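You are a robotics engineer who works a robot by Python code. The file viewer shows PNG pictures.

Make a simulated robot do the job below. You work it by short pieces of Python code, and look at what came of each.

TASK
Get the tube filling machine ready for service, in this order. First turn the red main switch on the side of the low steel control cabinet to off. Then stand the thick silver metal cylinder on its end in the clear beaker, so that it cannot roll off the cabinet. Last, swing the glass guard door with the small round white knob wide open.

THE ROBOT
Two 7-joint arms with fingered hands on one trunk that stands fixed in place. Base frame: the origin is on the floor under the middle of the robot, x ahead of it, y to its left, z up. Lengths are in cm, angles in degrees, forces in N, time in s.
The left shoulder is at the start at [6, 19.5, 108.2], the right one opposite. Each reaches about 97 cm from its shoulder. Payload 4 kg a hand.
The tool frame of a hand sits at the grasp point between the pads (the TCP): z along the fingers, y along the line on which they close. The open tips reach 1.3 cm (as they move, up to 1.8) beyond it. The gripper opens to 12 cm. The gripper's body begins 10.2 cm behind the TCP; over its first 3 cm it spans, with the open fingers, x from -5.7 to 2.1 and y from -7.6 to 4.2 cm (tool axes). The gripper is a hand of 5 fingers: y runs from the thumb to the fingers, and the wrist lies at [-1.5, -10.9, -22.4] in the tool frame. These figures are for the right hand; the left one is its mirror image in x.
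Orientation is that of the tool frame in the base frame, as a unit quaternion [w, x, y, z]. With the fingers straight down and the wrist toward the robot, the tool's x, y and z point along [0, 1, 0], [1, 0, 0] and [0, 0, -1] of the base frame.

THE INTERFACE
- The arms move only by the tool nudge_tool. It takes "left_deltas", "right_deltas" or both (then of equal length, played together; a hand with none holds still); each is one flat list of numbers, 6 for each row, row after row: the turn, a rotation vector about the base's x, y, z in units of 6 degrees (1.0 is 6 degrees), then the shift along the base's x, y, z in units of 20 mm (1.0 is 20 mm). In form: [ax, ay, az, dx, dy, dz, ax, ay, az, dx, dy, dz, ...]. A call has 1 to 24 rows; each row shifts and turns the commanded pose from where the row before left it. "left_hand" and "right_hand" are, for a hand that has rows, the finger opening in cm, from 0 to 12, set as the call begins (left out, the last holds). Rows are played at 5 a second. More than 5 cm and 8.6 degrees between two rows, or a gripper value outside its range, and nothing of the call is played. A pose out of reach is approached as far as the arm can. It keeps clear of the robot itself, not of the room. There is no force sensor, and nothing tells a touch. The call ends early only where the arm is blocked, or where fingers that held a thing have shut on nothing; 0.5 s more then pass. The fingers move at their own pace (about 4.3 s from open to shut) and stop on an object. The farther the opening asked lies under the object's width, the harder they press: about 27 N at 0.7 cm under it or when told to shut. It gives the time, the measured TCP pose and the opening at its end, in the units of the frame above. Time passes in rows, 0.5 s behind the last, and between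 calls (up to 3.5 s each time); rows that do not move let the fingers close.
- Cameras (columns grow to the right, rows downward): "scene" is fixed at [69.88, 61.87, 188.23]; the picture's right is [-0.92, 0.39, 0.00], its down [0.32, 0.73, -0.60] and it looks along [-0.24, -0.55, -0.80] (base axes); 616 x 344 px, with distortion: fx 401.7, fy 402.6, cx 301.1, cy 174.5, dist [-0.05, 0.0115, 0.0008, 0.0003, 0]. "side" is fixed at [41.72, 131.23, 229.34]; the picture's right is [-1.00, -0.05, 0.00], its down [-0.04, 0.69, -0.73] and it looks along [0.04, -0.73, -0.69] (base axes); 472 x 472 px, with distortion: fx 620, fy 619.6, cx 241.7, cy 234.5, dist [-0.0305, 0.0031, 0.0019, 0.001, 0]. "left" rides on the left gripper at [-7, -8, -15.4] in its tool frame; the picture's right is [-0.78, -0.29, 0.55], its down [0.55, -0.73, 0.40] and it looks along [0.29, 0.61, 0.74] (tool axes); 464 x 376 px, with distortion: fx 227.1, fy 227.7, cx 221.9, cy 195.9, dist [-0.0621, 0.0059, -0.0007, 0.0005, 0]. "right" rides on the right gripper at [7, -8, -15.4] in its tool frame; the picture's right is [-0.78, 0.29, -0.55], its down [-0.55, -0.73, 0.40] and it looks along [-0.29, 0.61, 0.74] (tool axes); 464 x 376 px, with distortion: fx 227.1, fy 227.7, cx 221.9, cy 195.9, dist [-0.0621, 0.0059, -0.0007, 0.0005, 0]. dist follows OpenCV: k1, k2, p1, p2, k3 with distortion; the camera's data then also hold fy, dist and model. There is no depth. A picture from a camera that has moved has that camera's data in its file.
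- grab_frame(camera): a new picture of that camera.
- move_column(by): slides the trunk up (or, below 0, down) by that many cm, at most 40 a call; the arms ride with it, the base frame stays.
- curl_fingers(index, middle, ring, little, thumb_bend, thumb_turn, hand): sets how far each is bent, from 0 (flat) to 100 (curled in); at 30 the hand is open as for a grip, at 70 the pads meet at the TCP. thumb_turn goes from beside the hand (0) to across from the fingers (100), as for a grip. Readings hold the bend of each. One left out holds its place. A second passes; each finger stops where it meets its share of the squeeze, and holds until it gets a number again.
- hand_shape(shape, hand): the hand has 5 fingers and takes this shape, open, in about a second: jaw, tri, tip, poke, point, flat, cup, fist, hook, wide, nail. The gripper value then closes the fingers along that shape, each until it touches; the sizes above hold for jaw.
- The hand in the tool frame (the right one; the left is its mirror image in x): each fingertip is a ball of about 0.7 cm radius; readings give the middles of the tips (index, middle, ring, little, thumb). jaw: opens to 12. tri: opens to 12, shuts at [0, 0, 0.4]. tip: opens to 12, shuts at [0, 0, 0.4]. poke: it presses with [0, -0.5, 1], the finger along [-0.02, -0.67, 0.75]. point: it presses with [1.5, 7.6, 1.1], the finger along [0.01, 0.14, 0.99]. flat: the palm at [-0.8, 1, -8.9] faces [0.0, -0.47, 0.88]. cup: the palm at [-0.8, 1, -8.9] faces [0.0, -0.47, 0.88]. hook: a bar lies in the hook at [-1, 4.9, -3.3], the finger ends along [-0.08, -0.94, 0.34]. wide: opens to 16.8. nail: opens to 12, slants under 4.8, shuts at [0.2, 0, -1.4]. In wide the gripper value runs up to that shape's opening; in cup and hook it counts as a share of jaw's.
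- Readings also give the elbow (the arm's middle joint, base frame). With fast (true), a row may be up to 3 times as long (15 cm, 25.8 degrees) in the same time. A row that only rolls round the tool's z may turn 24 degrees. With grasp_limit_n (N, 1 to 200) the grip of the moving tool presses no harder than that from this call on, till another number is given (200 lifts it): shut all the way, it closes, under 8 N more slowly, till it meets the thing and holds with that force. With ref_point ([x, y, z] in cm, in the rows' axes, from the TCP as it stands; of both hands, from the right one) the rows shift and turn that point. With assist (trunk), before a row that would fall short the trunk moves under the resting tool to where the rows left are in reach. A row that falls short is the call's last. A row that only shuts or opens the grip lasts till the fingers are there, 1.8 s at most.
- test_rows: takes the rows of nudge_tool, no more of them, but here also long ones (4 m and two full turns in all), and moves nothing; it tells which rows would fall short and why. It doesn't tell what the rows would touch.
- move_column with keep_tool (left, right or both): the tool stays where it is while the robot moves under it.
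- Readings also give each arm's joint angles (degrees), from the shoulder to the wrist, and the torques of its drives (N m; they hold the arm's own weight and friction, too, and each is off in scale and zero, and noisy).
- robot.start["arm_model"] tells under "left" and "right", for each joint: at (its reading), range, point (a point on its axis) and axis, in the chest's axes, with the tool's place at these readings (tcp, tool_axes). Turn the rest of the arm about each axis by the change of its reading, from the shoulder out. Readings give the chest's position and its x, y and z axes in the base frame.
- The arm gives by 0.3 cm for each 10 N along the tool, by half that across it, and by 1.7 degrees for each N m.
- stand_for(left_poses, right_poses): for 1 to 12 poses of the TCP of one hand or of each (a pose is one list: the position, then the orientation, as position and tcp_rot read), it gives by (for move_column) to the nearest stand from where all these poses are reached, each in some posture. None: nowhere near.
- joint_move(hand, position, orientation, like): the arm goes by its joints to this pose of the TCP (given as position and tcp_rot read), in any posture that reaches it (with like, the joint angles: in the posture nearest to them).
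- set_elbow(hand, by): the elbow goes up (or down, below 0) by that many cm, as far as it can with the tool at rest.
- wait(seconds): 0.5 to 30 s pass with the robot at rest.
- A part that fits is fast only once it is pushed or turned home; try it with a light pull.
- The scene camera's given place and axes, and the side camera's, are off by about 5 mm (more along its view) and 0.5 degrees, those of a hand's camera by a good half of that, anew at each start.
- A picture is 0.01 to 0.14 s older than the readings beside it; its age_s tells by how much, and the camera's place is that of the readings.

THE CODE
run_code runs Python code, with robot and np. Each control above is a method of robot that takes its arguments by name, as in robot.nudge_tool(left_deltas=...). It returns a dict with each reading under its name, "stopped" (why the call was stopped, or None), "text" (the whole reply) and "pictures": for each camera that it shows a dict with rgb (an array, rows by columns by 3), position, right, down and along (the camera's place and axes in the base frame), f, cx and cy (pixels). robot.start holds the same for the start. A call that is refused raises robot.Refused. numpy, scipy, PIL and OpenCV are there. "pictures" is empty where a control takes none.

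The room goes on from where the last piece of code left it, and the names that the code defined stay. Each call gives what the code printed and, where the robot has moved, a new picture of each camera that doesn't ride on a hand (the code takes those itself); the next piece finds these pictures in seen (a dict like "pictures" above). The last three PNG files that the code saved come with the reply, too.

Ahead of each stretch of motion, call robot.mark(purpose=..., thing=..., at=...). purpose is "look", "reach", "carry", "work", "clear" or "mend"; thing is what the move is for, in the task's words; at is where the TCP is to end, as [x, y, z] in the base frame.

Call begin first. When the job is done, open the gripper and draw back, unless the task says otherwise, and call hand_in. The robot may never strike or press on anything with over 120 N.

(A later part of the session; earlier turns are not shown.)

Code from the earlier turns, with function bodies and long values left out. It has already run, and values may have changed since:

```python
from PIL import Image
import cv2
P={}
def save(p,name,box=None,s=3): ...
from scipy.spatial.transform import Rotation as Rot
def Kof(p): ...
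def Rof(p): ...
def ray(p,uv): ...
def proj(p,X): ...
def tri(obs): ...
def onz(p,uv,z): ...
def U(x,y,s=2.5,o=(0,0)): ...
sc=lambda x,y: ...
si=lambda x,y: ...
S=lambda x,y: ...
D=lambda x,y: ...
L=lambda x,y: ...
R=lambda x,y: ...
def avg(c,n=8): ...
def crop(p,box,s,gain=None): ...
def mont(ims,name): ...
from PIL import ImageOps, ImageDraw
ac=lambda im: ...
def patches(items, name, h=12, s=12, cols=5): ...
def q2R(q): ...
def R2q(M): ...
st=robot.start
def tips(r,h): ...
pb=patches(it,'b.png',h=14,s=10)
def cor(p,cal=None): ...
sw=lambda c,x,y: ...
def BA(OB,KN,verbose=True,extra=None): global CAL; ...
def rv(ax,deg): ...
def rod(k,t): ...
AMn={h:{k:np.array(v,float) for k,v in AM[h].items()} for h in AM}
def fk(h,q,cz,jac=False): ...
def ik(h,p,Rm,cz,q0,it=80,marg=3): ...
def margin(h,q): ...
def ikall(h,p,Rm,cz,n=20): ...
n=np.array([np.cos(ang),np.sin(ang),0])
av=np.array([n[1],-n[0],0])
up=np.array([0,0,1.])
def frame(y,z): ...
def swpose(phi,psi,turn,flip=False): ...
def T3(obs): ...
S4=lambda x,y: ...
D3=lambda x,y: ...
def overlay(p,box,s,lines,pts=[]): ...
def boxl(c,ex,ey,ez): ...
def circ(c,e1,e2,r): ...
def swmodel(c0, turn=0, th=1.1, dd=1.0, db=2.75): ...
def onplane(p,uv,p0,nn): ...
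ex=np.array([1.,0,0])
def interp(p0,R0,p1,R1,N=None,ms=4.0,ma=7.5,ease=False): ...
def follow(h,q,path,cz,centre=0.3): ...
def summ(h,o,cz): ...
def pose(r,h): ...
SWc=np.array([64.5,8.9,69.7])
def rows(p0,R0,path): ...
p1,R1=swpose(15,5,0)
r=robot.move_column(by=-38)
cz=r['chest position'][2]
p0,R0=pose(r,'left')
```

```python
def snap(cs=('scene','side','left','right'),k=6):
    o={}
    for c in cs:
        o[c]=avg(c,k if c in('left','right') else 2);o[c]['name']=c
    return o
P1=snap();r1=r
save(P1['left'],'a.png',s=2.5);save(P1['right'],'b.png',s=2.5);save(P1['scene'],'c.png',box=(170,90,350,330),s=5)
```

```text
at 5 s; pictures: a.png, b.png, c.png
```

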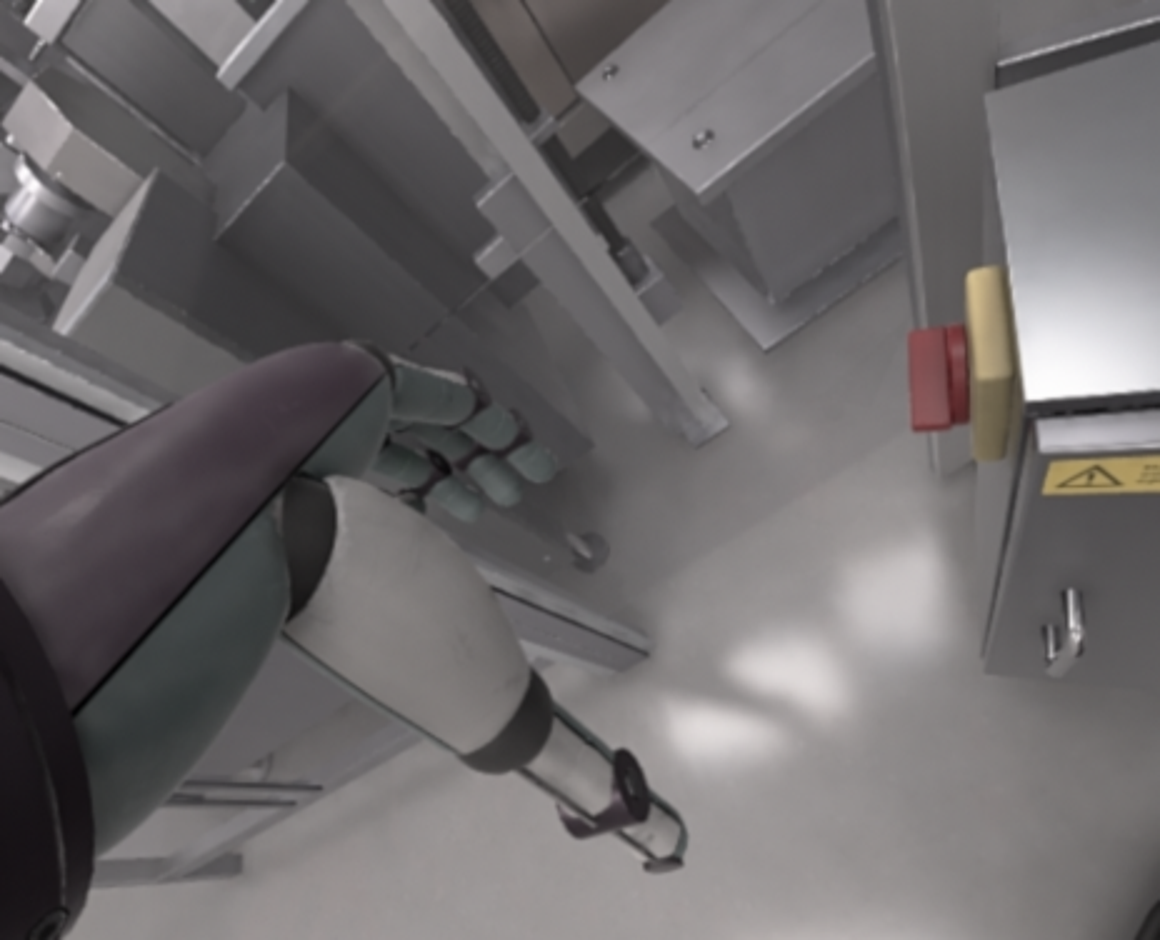

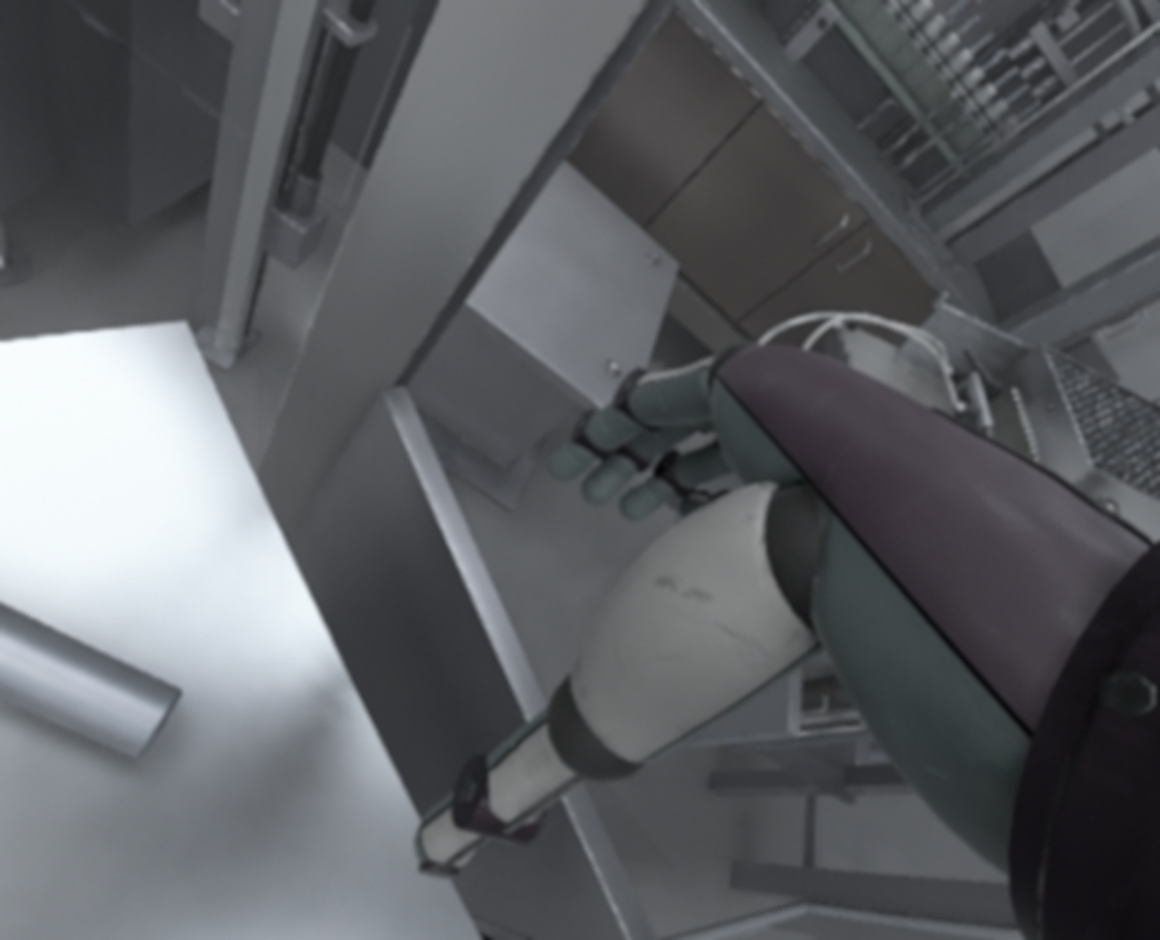

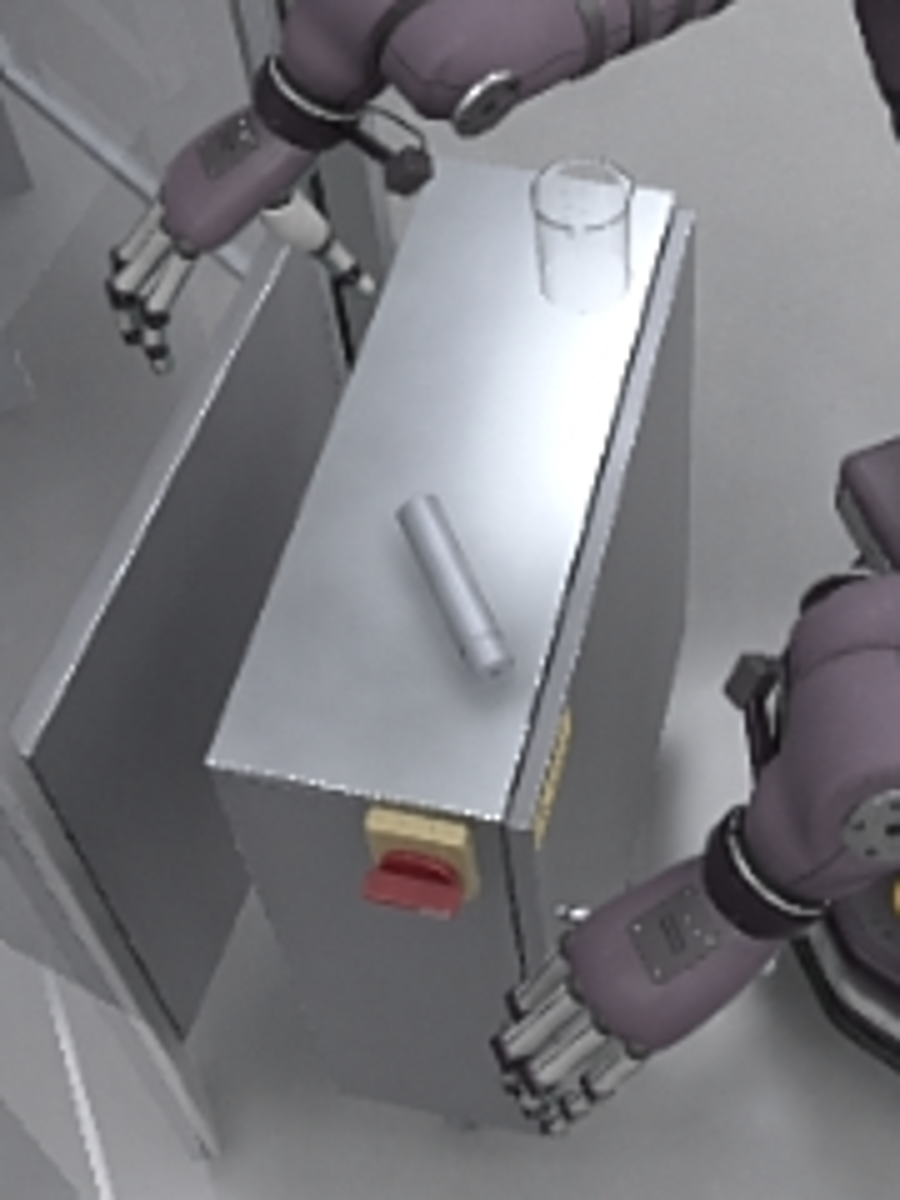

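```python
CMD={h:pose(r,h) for h in('left','right')}
def short(r,h):
    print('t',r['time'],'stopped',r['stopped'])
    for k in ['position','tcp_rot','gripper_width','bend','fingertips','joint angles','joint torques','elbow']:print(' ',k,r[h+'_'+k])
    print('  chest',r['chest position'])
    p,Rm=pose(r,h);print('  err',p-CMD[h][0],np.degrees(Rot.from_matrix(Rm@CMD[h][1].T).as_rotvec()))
def go(h,path,hand=None,quiet=False,**kw):
    global r
    a={h+'_deltas':rows(*CMD[h],path)}
    if hand is not None:a[h+'_hand']=hand
    r=robot.nudge_tool(**a,**kw);CMD[h]=path[-1]
    if not quiet or r['stopped']:short(r,h)
    if r['stopped']:print(r['text']);CMD[h]=pose(r,h)
    return r
def test(h,path): print(robot.test_rows(**{h+'_deltas':rows(*CMD[h],path)})['text'])
pp,Rp=swpose(22,5,0)
path=interp(*CMD['left'],pp-6*Rp[:,2],Rp,ease=True)
test('left',path)
test('left',path[3::4]+[path[-1]]+[swpose(15,5,t) for t in range(0,91,15)])
go('left',path,hand=4.5)
P2=snap();r2=r
save(P2['left'],'a.png',s=2.5)
```

```text
every row is in reach
left fingertips at the last pose, as now bent (base frame): [[63.9, 14.0, 76.9], [65.6, 13.6, 76.9], [67.3, 13.7, 77.0], [69.2, 15.1, 77.3], [64.8, 15.3, 63.5]]
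every row is in reach
left fingertips at the last pose, as now bent (base frame): [[69.0, 3.7, 71.0], [69.2, 4.1, 69.3], [69.9, 4.7, 67.8], [71.3, 6.3, 66.8], [58.9, 12.6, 70.8]]
t 10.0 stopped None
  position [64.96, 14.82, 70.1]
  tcp_rot [0.673, 0.732, -0.081, -0.072]
  gripper_width 4.47
  bend [55.0, 55.0, 55.0, 55.0, 55.0, 100.0]
  fingertips [[-0.56, 2.97, 0.54], [1.02, 3.0, 0.46], [2.76, 2.95, 0.0], [4.13, 3.29, -1.52], [0.03, -2.98, 0.44]]
  joint angles [22.7, 70.3, 18.2, 34.2, 80.3, 115.1, -94.4]
  joint torques [-8.77, -26.67, 3.62, -6.97, 1.3, -0.03, 0.13]
  elbow [38.01, 33.77, 74.14]
  chest [0.26, 0.06, 70.19]
  err [ 0.23 -0.07 -0.12] [-0.21 -0.17  0.46]
at 10 s; pictures: scene, side, a.png
```

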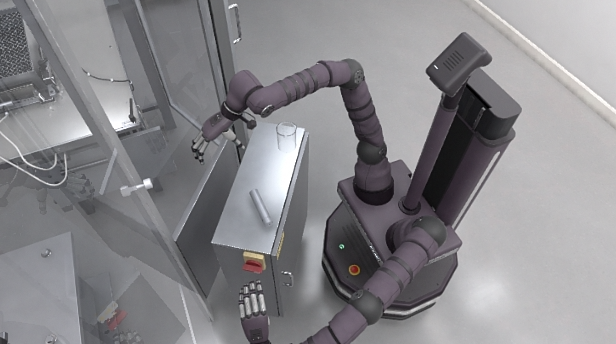

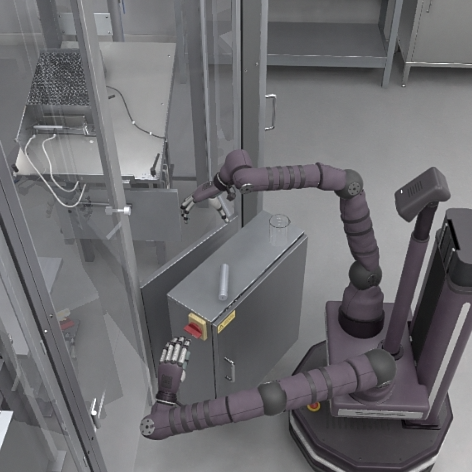

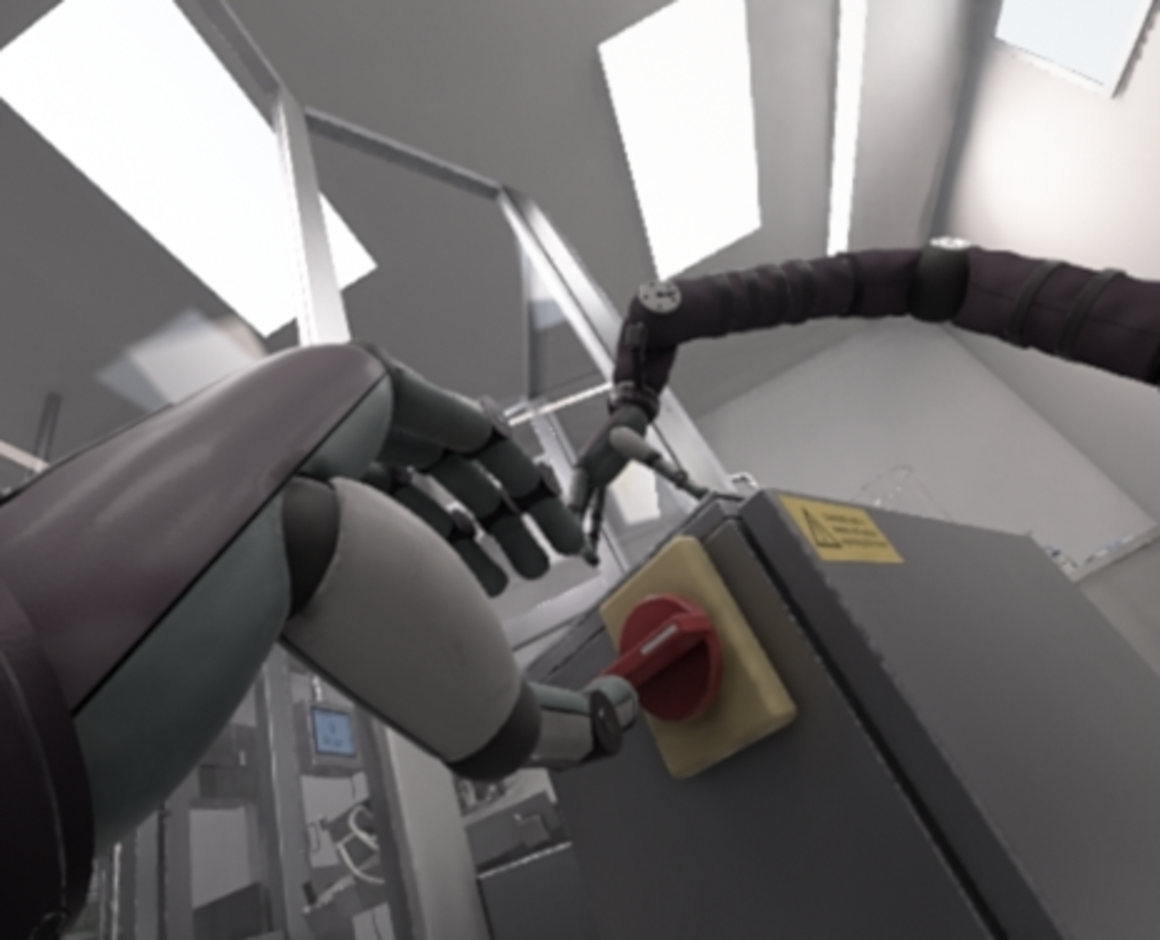

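```python
P2['left']=avg('left',24);P2['left']['name']='left'
def swmodel(c0,turn=0,th=1.0,dd=1.0,db=2.75):
    Q=rv(n,turn)
    return boxl(c0-0.7*n,3.25*av,4.25*up,0.7*n)+[circ(c0+dd*n,av,up,2.6)]+boxl(c0+(dd+db)/2*n,3.1*Q@av,th/2*Q@up,(db-dd)/2*n)
M=swmodel(np.array([63.0,6.6,69.7]))
ac(crop(P2['left'],(228,205,328,320),10)).save('a.png')
mont([overlay(P2['left'],(228,205,328,320),8,M),overlay(P1['left'],(350,95,430,195),9,M)],'b.png')
```

```text
at 10 s; pictures: a.png, b.png
```

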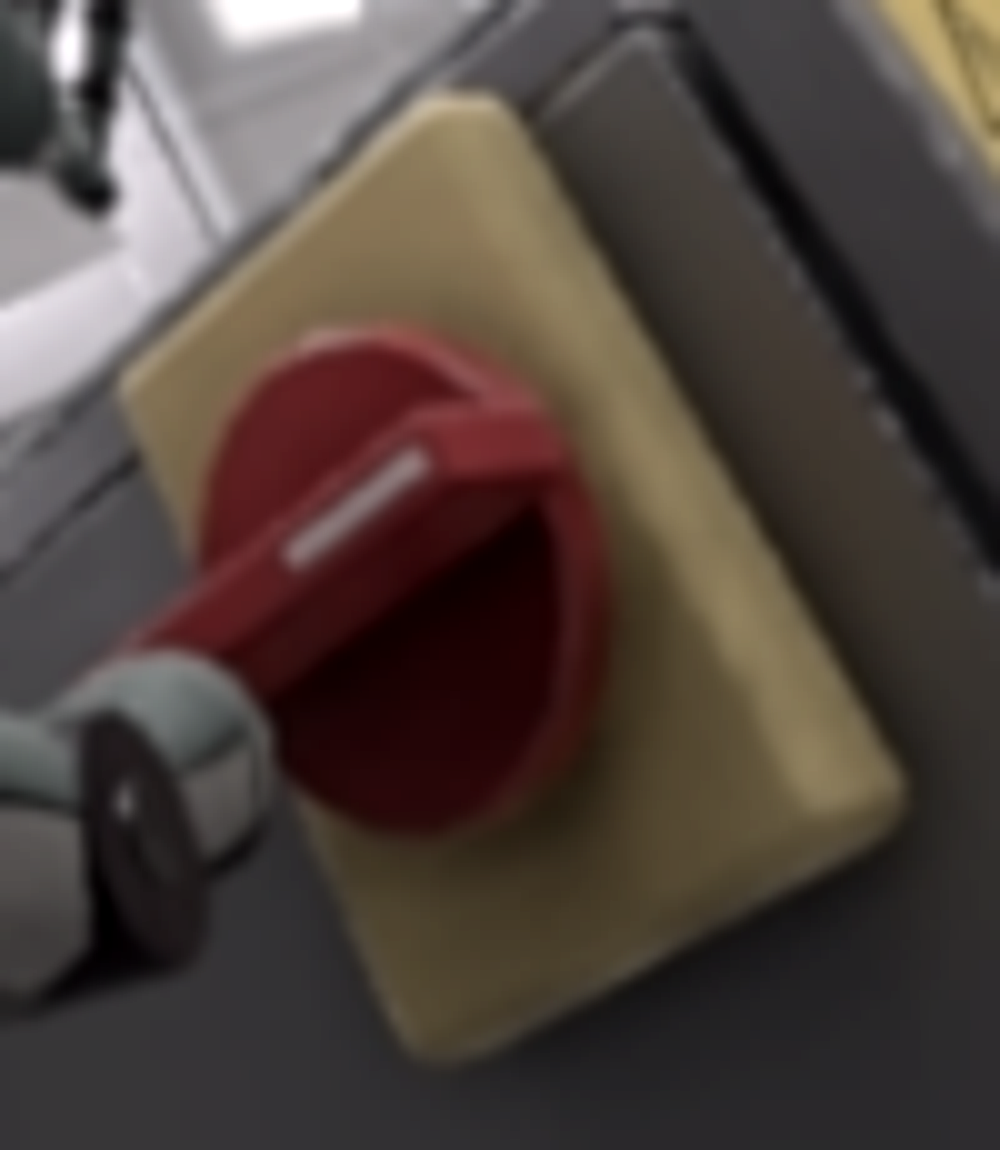

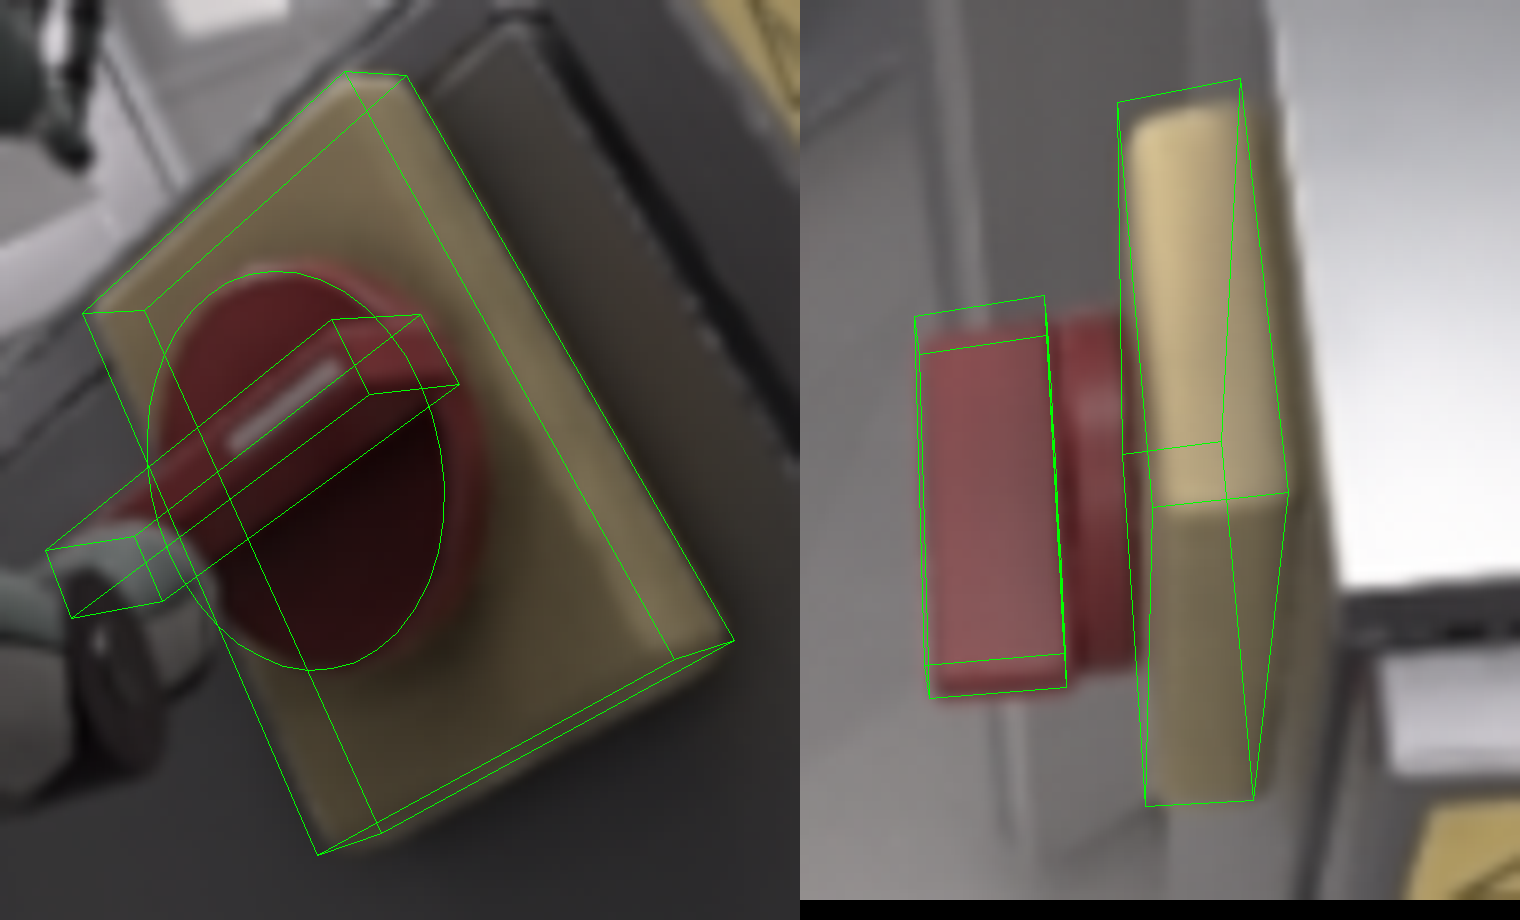

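```python
def swpose(phi,psi,turn,depth=0.35,off=1.0):
    z=-n*np.cos(np.radians(phi))+av*np.sin(np.radians(phi))
    Rm=frame(up,z)@rv([1,0,0],psi)
    p=SWc-depth*n-off*av
    Q=rv(n,turn);return SWc+Q@(p-SWc),Q@Rm
PH,PS=12,3
path=interp(*CMD['left'],*swpose(PH,PS,0),N=3,ease=True)
t=robot.test_rows(left_deltas=rows(*CMD['left'],path+[swpose(PH,PS,t) for t in range(10,101,10)]))['text'];print(t)
if t.startswith('every'):
    go('left',path,hand=3.0)
    T=tips(r,'left')-SWc;print(np.c_[T@av,T@up,T@n])
    P3=snap(('left','scene'));save(P3['left'],'a.png',box=(150,140,350,340),s=5)
```

```text
every row is in reach
left fingertips at the last pose, as now bent (base frame): [[66.5, 6.2, 70.6], [66.4, 6.6, 69.0], [66.7, 7.4, 67.5], [67.9, 8.8, 66.3], [61.9, 10.0, 71.2]]
t 11.3 stopped None
  position [63.4, 9.38, 69.76]
  tcp_rot [0.673, 0.713, -0.143, -0.137]
  gripper_width 2.88
  bend [60.0, 60.0, 60.0, 60.0, 61.0, 100.0]
  fingertips [[-0.64, 2.16, 0.46], [1.08, 2.15, 0.5], [2.74, 2.32, 0.01], [4.26, 2.55, -1.53], [0.0, -2.29, 0.48]]
  joint angles [20.0, 77.5, 34.1, 29.0, 67.3, 115.2, -88.1]
  joint torques [-9.36, -26.75, 4.33, -5.15, 1.43, -0.13, 0.12]
  elbow [39.86, 30.19, 71.36]
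  chest [0.14, 0.07, 70.2]
  err [-0.08  0.19  0.06] [0.32 0.05 0.06]
[[-1.67  2.19 -0.94]
 [ 0.02  2.17 -0.62]
 [ 1.54  2.37  0.2 ]
 [ 2.71  2.68  2.01]
 [-1.11 -2.25 -0.58]]
at 11 s; pictures: scene, side, a.png
```

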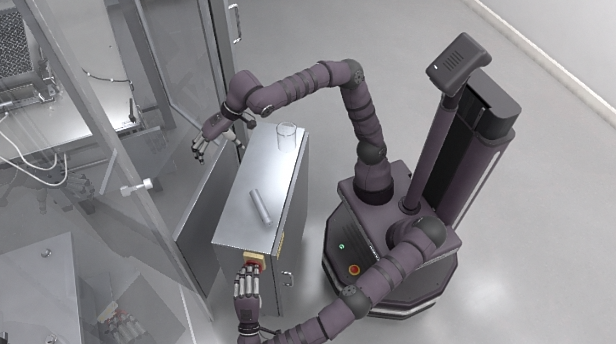

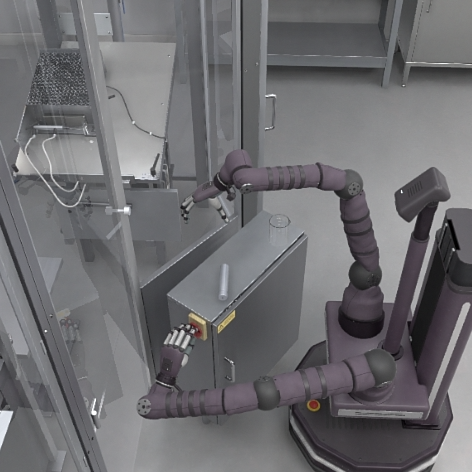

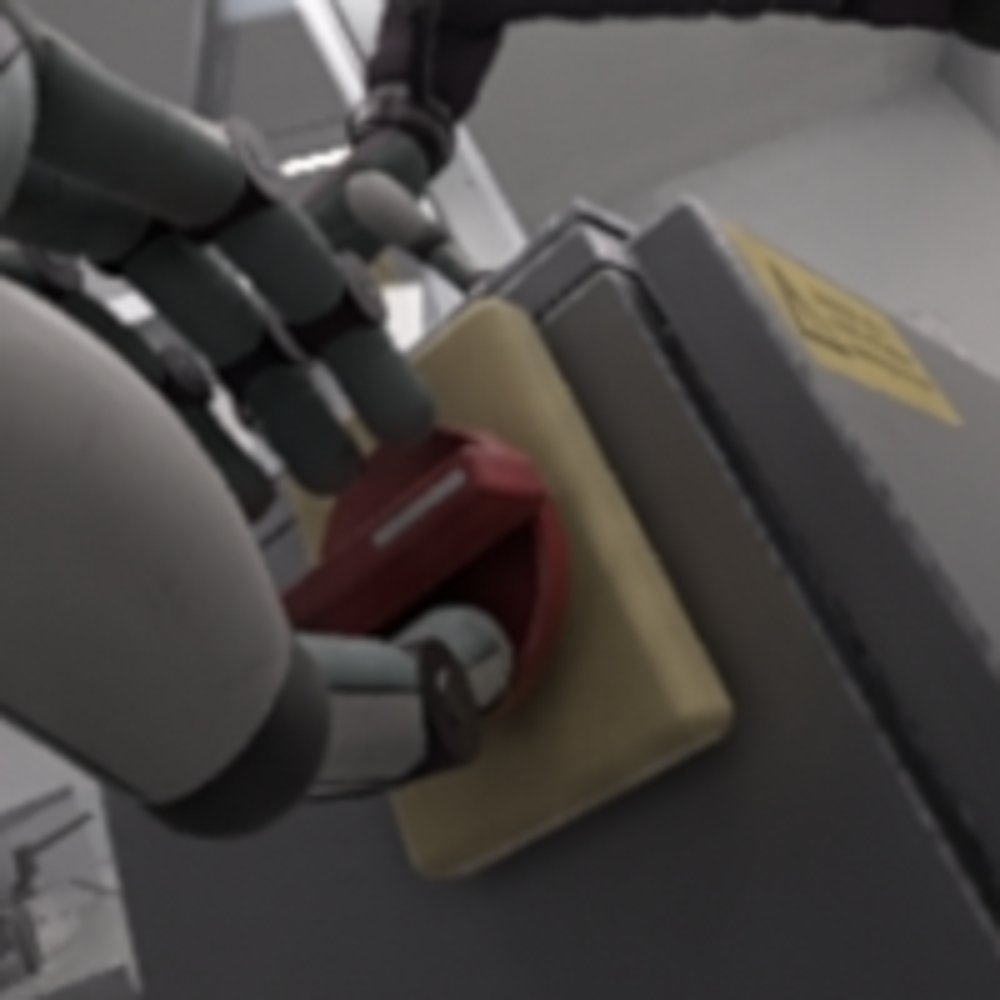

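```python
DP=0.6
g=swpose(PH,PS,0,DP)
go('left',[g]*5,hand=0)
T=tips(r,'left')-SWc;print(np.c_[T@av,T@up,T@n])
Pa=snap(('left',))
robot.mark(purpose='work',thing='red main switch',at=[round(float(x),1) for x in swpose(PH,PS,90,DP)[0]])
go('left',[swpose(PH,PS,t,DP) for t in (3,7,11,15,18)])
T=tips(r,'left')-SWc;print(np.c_[T@av,T@up,T@n])
Pb=snap(('left',))
C0=SWc-2.75*n
mont([overlay(Pa['left'],(180,180,310,330),6,swmodel(C0,0)),overlay(Pb['left'],(180,180,310,330),6,swmodel(C0,18))],'a.png')
```

```text
t 12.8 stopped None
  position [63.53, 9.08, 69.77]
  tcp_rot [0.675, 0.712, -0.142, -0.134]
  gripper_width 0.26
  bend [70.0, 70.0, 70.0, 71.0, 68.0, 100.0]
  fingertips [[-0.64, 0.7, 0.42], [1.18, 0.83, 0.44], [2.69, 0.68, 0.08], [4.2, 0.61, -1.49], [-0.03, -1.0, 0.39]]
  joint angles [20.0, 77.1, 34.0, 29.9, 67.3, 114.9, -88.9]
  joint torques [-10.56, -24.97, 4.71, -4.65, 1.1, 0.35, 0.37]
  elbow [39.77, 30.56, 71.28]
  chest [0.15, 0.08, 70.2]
  err [0.19 0.1  0.07] [ 0.04 -0.07  0.39]
[[-1.43  0.75 -0.99]
 [ 0.36  0.88 -0.63]
 [ 1.75  0.75  0.06]
 [ 2.89  0.76  1.92]
 [-0.85 -0.95 -0.74]]
t 14.3 stopped None
  position [63.42, 9.02, 70.11]
  tcp_rot [0.623, 0.745, -0.044, -0.234]
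  gripper_width 0.11
  bend [70.0, 70.0, 69.0, 71.0, 68.0, 100.0]
  fingertips [[-0.89, 0.67, 0.39], [1.18, 0.83, 0.44], [2.86, 0.93, 0.14], [4.2, 0.61, -1.49], [0.05, -1.08, 0.42]]
  joint angles [22.4, 69.4, 29.6, 42.0, 66.4, 105.1, -81.0]
  joint torques [-9.56, -24.33, 4.65, -4.53, 0.7, 0.05, 0.38]
  elbow [37.97, 33.13, 74.94]
  chest [0.13, 0.09, 70.2]
  err [0.04 0.07 0.1 ] [-0.2  -0.46  0.36]
[[-1.5   1.26 -1.12]
 [ 0.49  0.8  -0.74]
 [ 2.03  0.44 -0.09]
 [ 2.87 -0.08  1.8 ]
 [-1.16 -0.68 -0.86]]
at 14 s; pictures: scene, side, a.png
```

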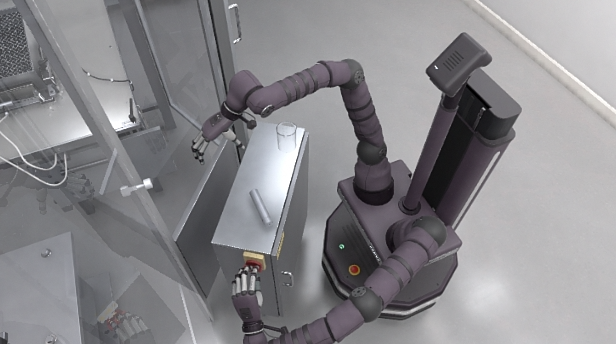

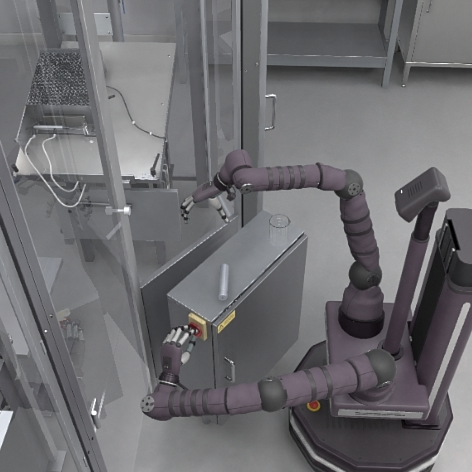

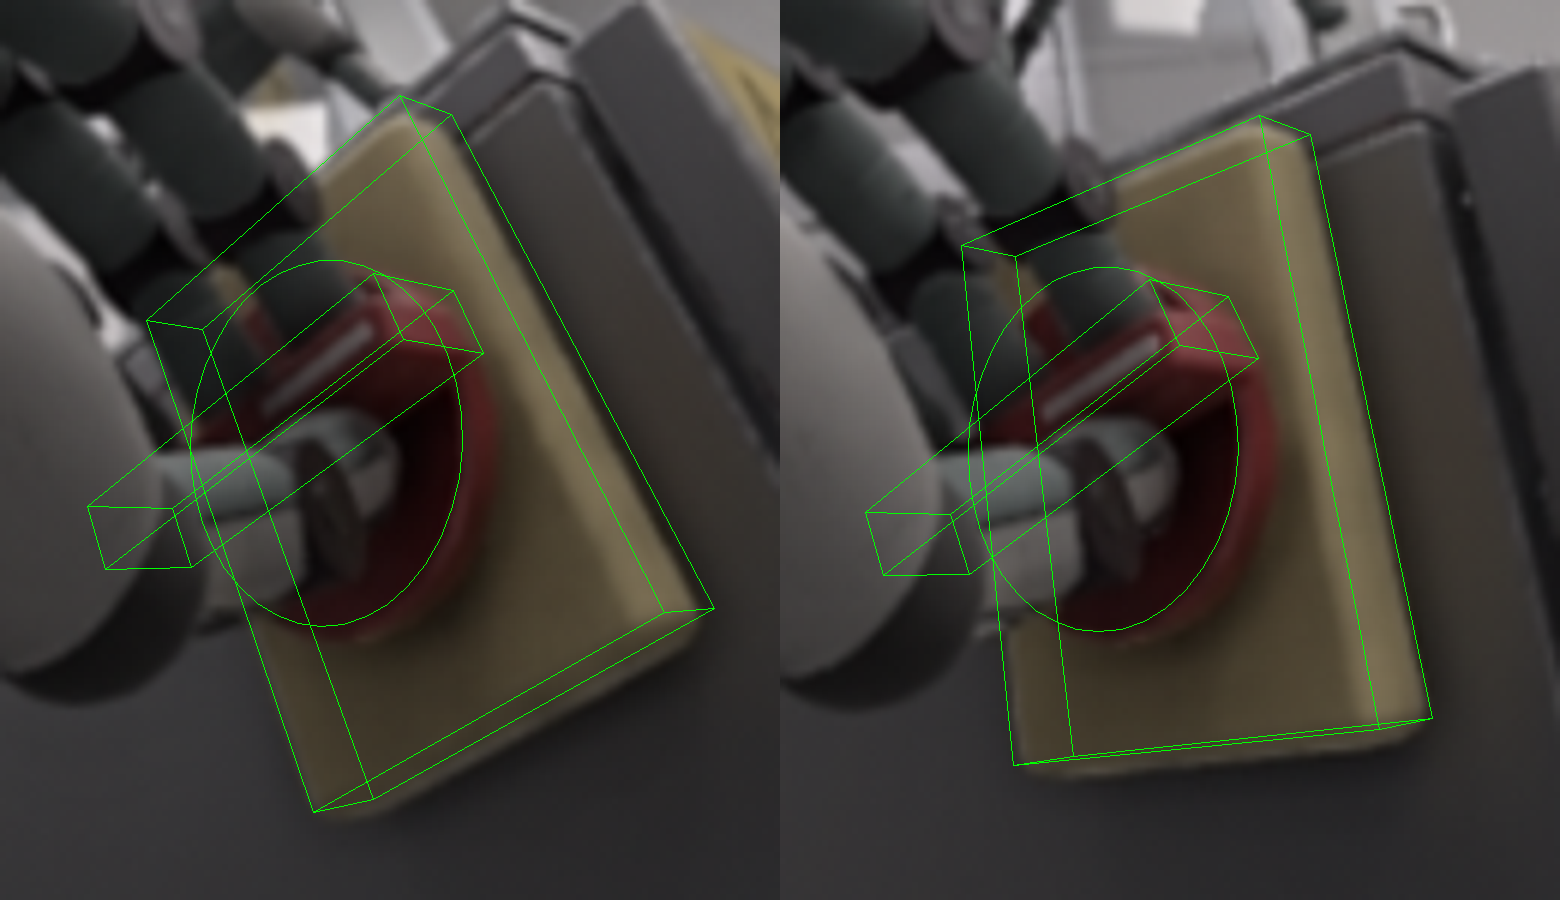

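```python
go('left',[swpose(PH,PS,t,DP) for t in [22]+list(np.linspace(28,84,9))+[89,93]])
T=tips(r,'left')-SWc;print(np.c_[T@av,T@up,T@n])
Pc=snap()
def stripe(p,box=(205,215,260,262)):
    a=p['rgb'][box[1]:box[3],box[0]:box[2]].astype(float)
    return a
mont([overlay(Pc['left'],(170,180,320,330),6,swmodel(C0,90)),overlay(Pc['side'],(166,296,226,356),12,swmodel(C0,90))],'a.png')
```

```text
t 17.3 stopped None
  position [64.35, 8.61, 70.7]
  tcp_rot [0.26, 0.69, 0.358, -0.573]
  gripper_width 0.17
  bend [70.0, 69.0, 68.0, 71.0, 68.0, 100.0]
  fingertips [[-0.89, 0.67, 0.39], [1.11, 0.83, 0.34], [2.72, 1.0, -0.01], [4.2, 0.61, -1.49], [0.05, -1.08, 0.42]]
  joint angles [11.0, 51.8, 9.9, 52.7, 50.7, 85.6, -18.5]
  joint torques [-9.69, -25.92, 4.37, -8.1, 1.17, 1.37, 0.44]
  elbow [35.43, 30.89, 86.21]
  chest [0.16, 0.07, 70.2]
  err [0.15 0.23 0.  ] [-0.24 -0.66  0.29]
[[ 0.73  1.75 -0.92]
 [ 0.81 -0.2  -0.46]
 [ 0.93 -1.71  0.21]
 [ 0.56 -2.82  1.99]
 [-1.06  0.92 -0.67]]
at 17 s; pictures: scene, side, a.png
```

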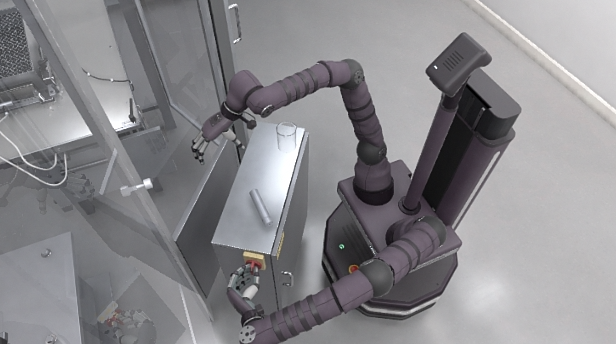

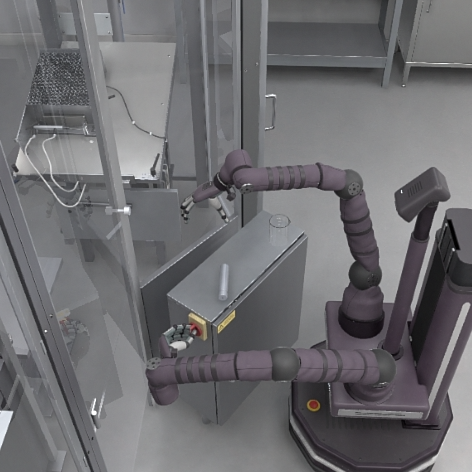

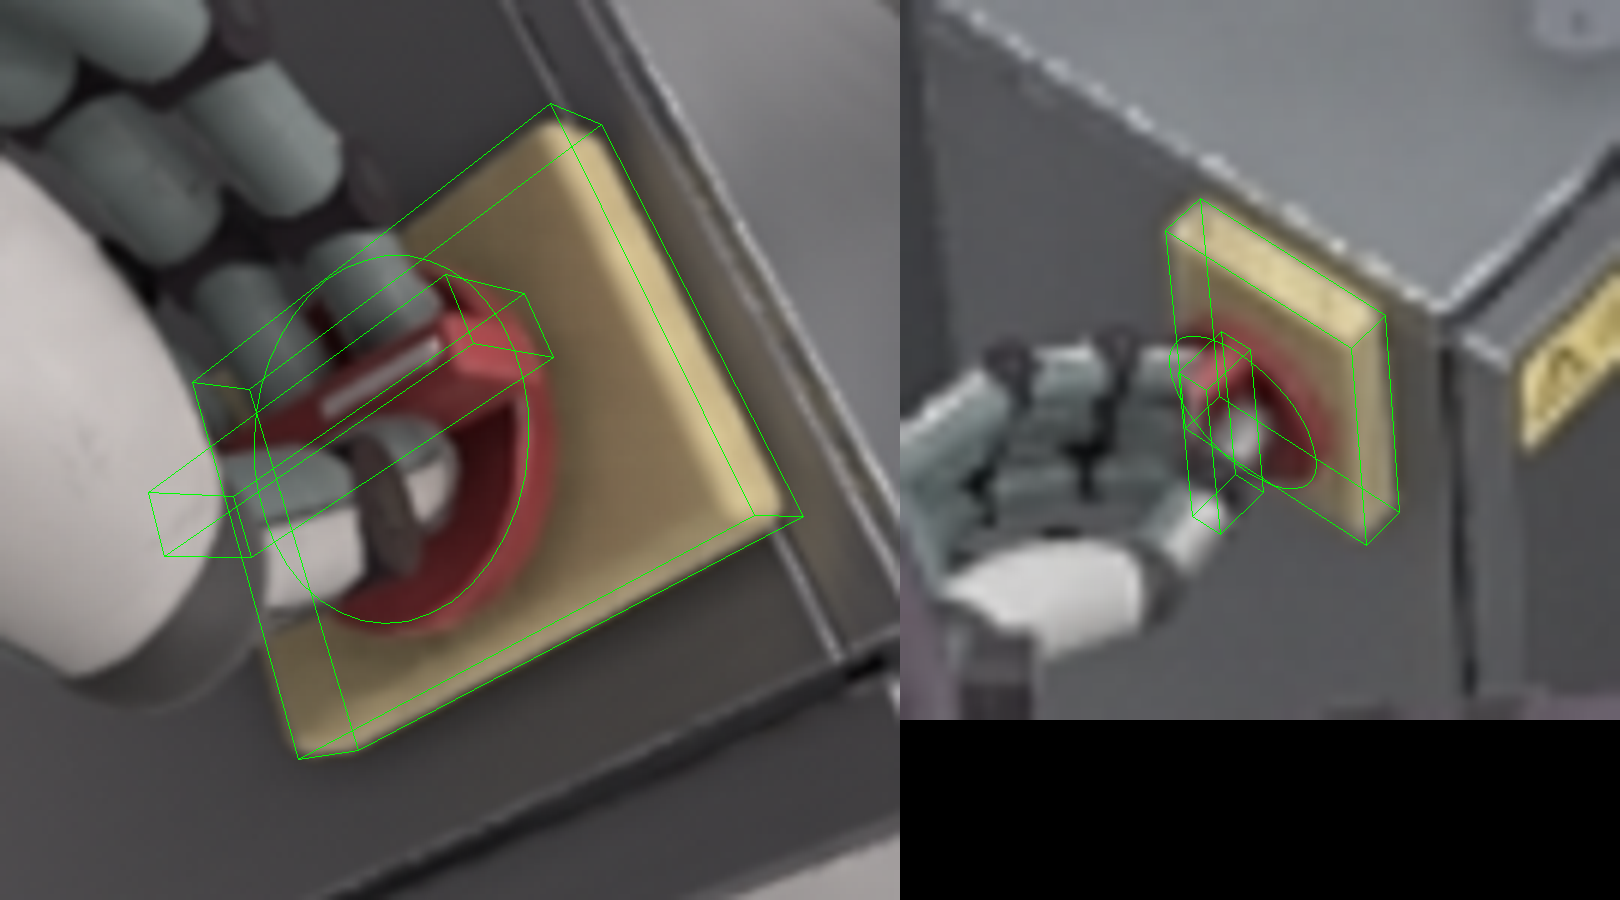

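```python
from scipy import ndimage
def rect(p,c,e1,e2,h=5,res=0.02):
    g=np.arange(-h,h,res);A,B=np.meshgrid(g,g)
    Xs=c+A.reshape(-1,1)*e1+B.reshape(-1,1)*e2
    uv=proj(cor(p),Xs).reshape(len(g),len(g),2).astype(np.float32)
    return cv2.remap(p['rgb'],uv[...,0],uv[...,1],cv2.INTER_CUBIC)
def sang(p,guess):
    a=rect(p,SWc,-av,-up).astype(float);g=a[...,1]
    d=np.array([np.cos(np.radians(guess)),-np.sin(np.radians(guess))]);e=np.array([-d[1],d[0]])
    ts=np.linspace(.9,2.3,15);ss=np.linspace(-.4,.4,41);o=[]
    for t in ts:
        q=(t*d+ss[:,None]*e+5)/.02;v=ndimage.map_coordinates(np.minimum(g,a[...,0]),[q[:,1],q[:,0]],order=1)
        w=np.clip(v-(v.max()*.7+v.min()*.3),0,None);o.append((w*ss).sum()/w.sum())
    k=np.polyfit(ts,o,1);return guess-np.degrees(np.arctan(k[0])),k[1]
ims=[]
for p,g_ in[(P2['left'],0),(P3['left'],0),(Pa['left'],0),(Pb['left'],13),(Pc['left'],87)]:
    print(sang(p,g_));ims.append(Image.fromarray(rect(p,SWc,-av,-up)))
mont([ims[1],ims[3],ims[4]],'a.png')
```

```text
(np.float64(-0.29084623280786104), np.float64(-0.031546316186948024))
(np.float64(0.395272689807942), np.float64(0.05206074448534064))
(np.float64(0.09435988775121439), np.float64(0.066936081647161))
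(np.float64(15.242050603742772), np.float64(0.08851141987585256))
(np.float64(85.22932336604522), np.float64(0.016888961434068865))
at 17 s; pictures: a.png
```

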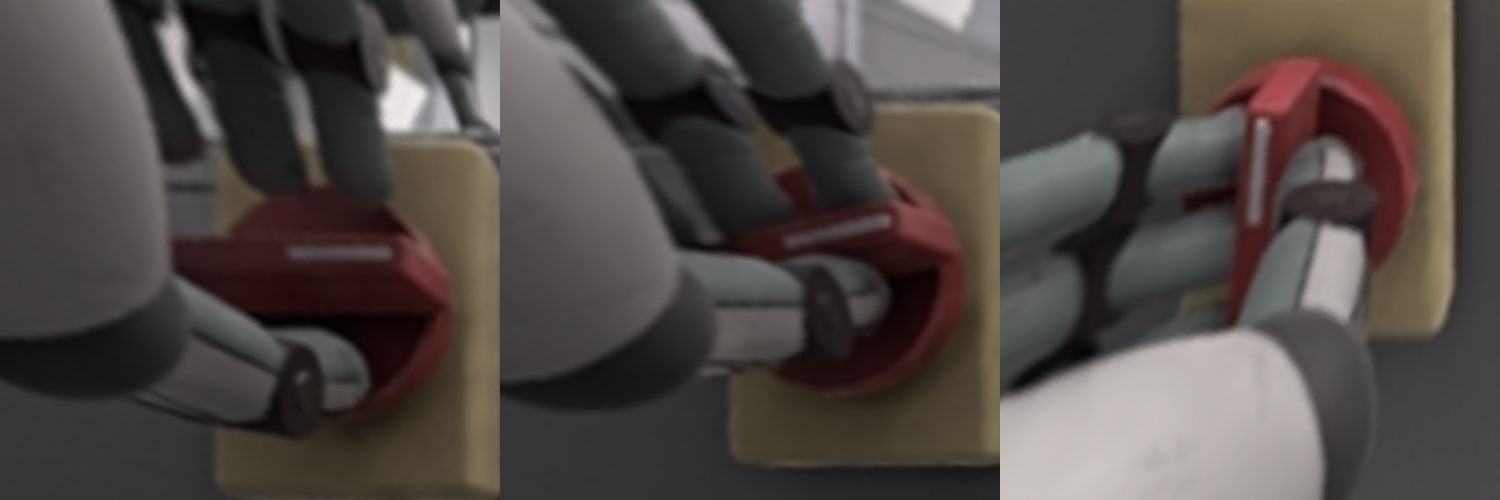

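```python
go('left',[swpose(PH,PS,t,DP) for t in [96,99,102]])
Pc=snap(('left',));print(sang(Pc['left'],90))
Image.fromarray(rect(Pc['left'],SWc,-av,-up)).save('a.png')
```

```text
t 18.4 stopped None
  position [64.48, 8.38, 70.65]
  tcp_rot [0.206, 0.663, 0.398, -0.599]
  gripper_width 0.14
  bend [70.0, 69.0, 68.0, 71.0, 68.0, 100.0]
  fingertips [[-0.53, 0.63, 0.42], [1.03, 0.91, 0.55], [2.72, 1.14, 0.07], [4.2, 0.61, -1.49], [0.13, -1.11, 0.39]]
  joint angles [8.5, 52.2, 7.6, 50.2, 47.2, 87.0, -9.2]
  joint torques [-9.44, -25.28, 3.92, -7.28, 0.96, 1.49, 0.47]
  elbow [35.88, 29.67, 86.7]
  chest [0.16, 0.07, 70.2]
  err [ 0.15  0.09 -0.03] [-0.33 -0.82  0.21]
(np.float64(90.06353641248714), np.float64(-0.19204159822821362))
at 18 s; pictures: scene, side, a.png
```

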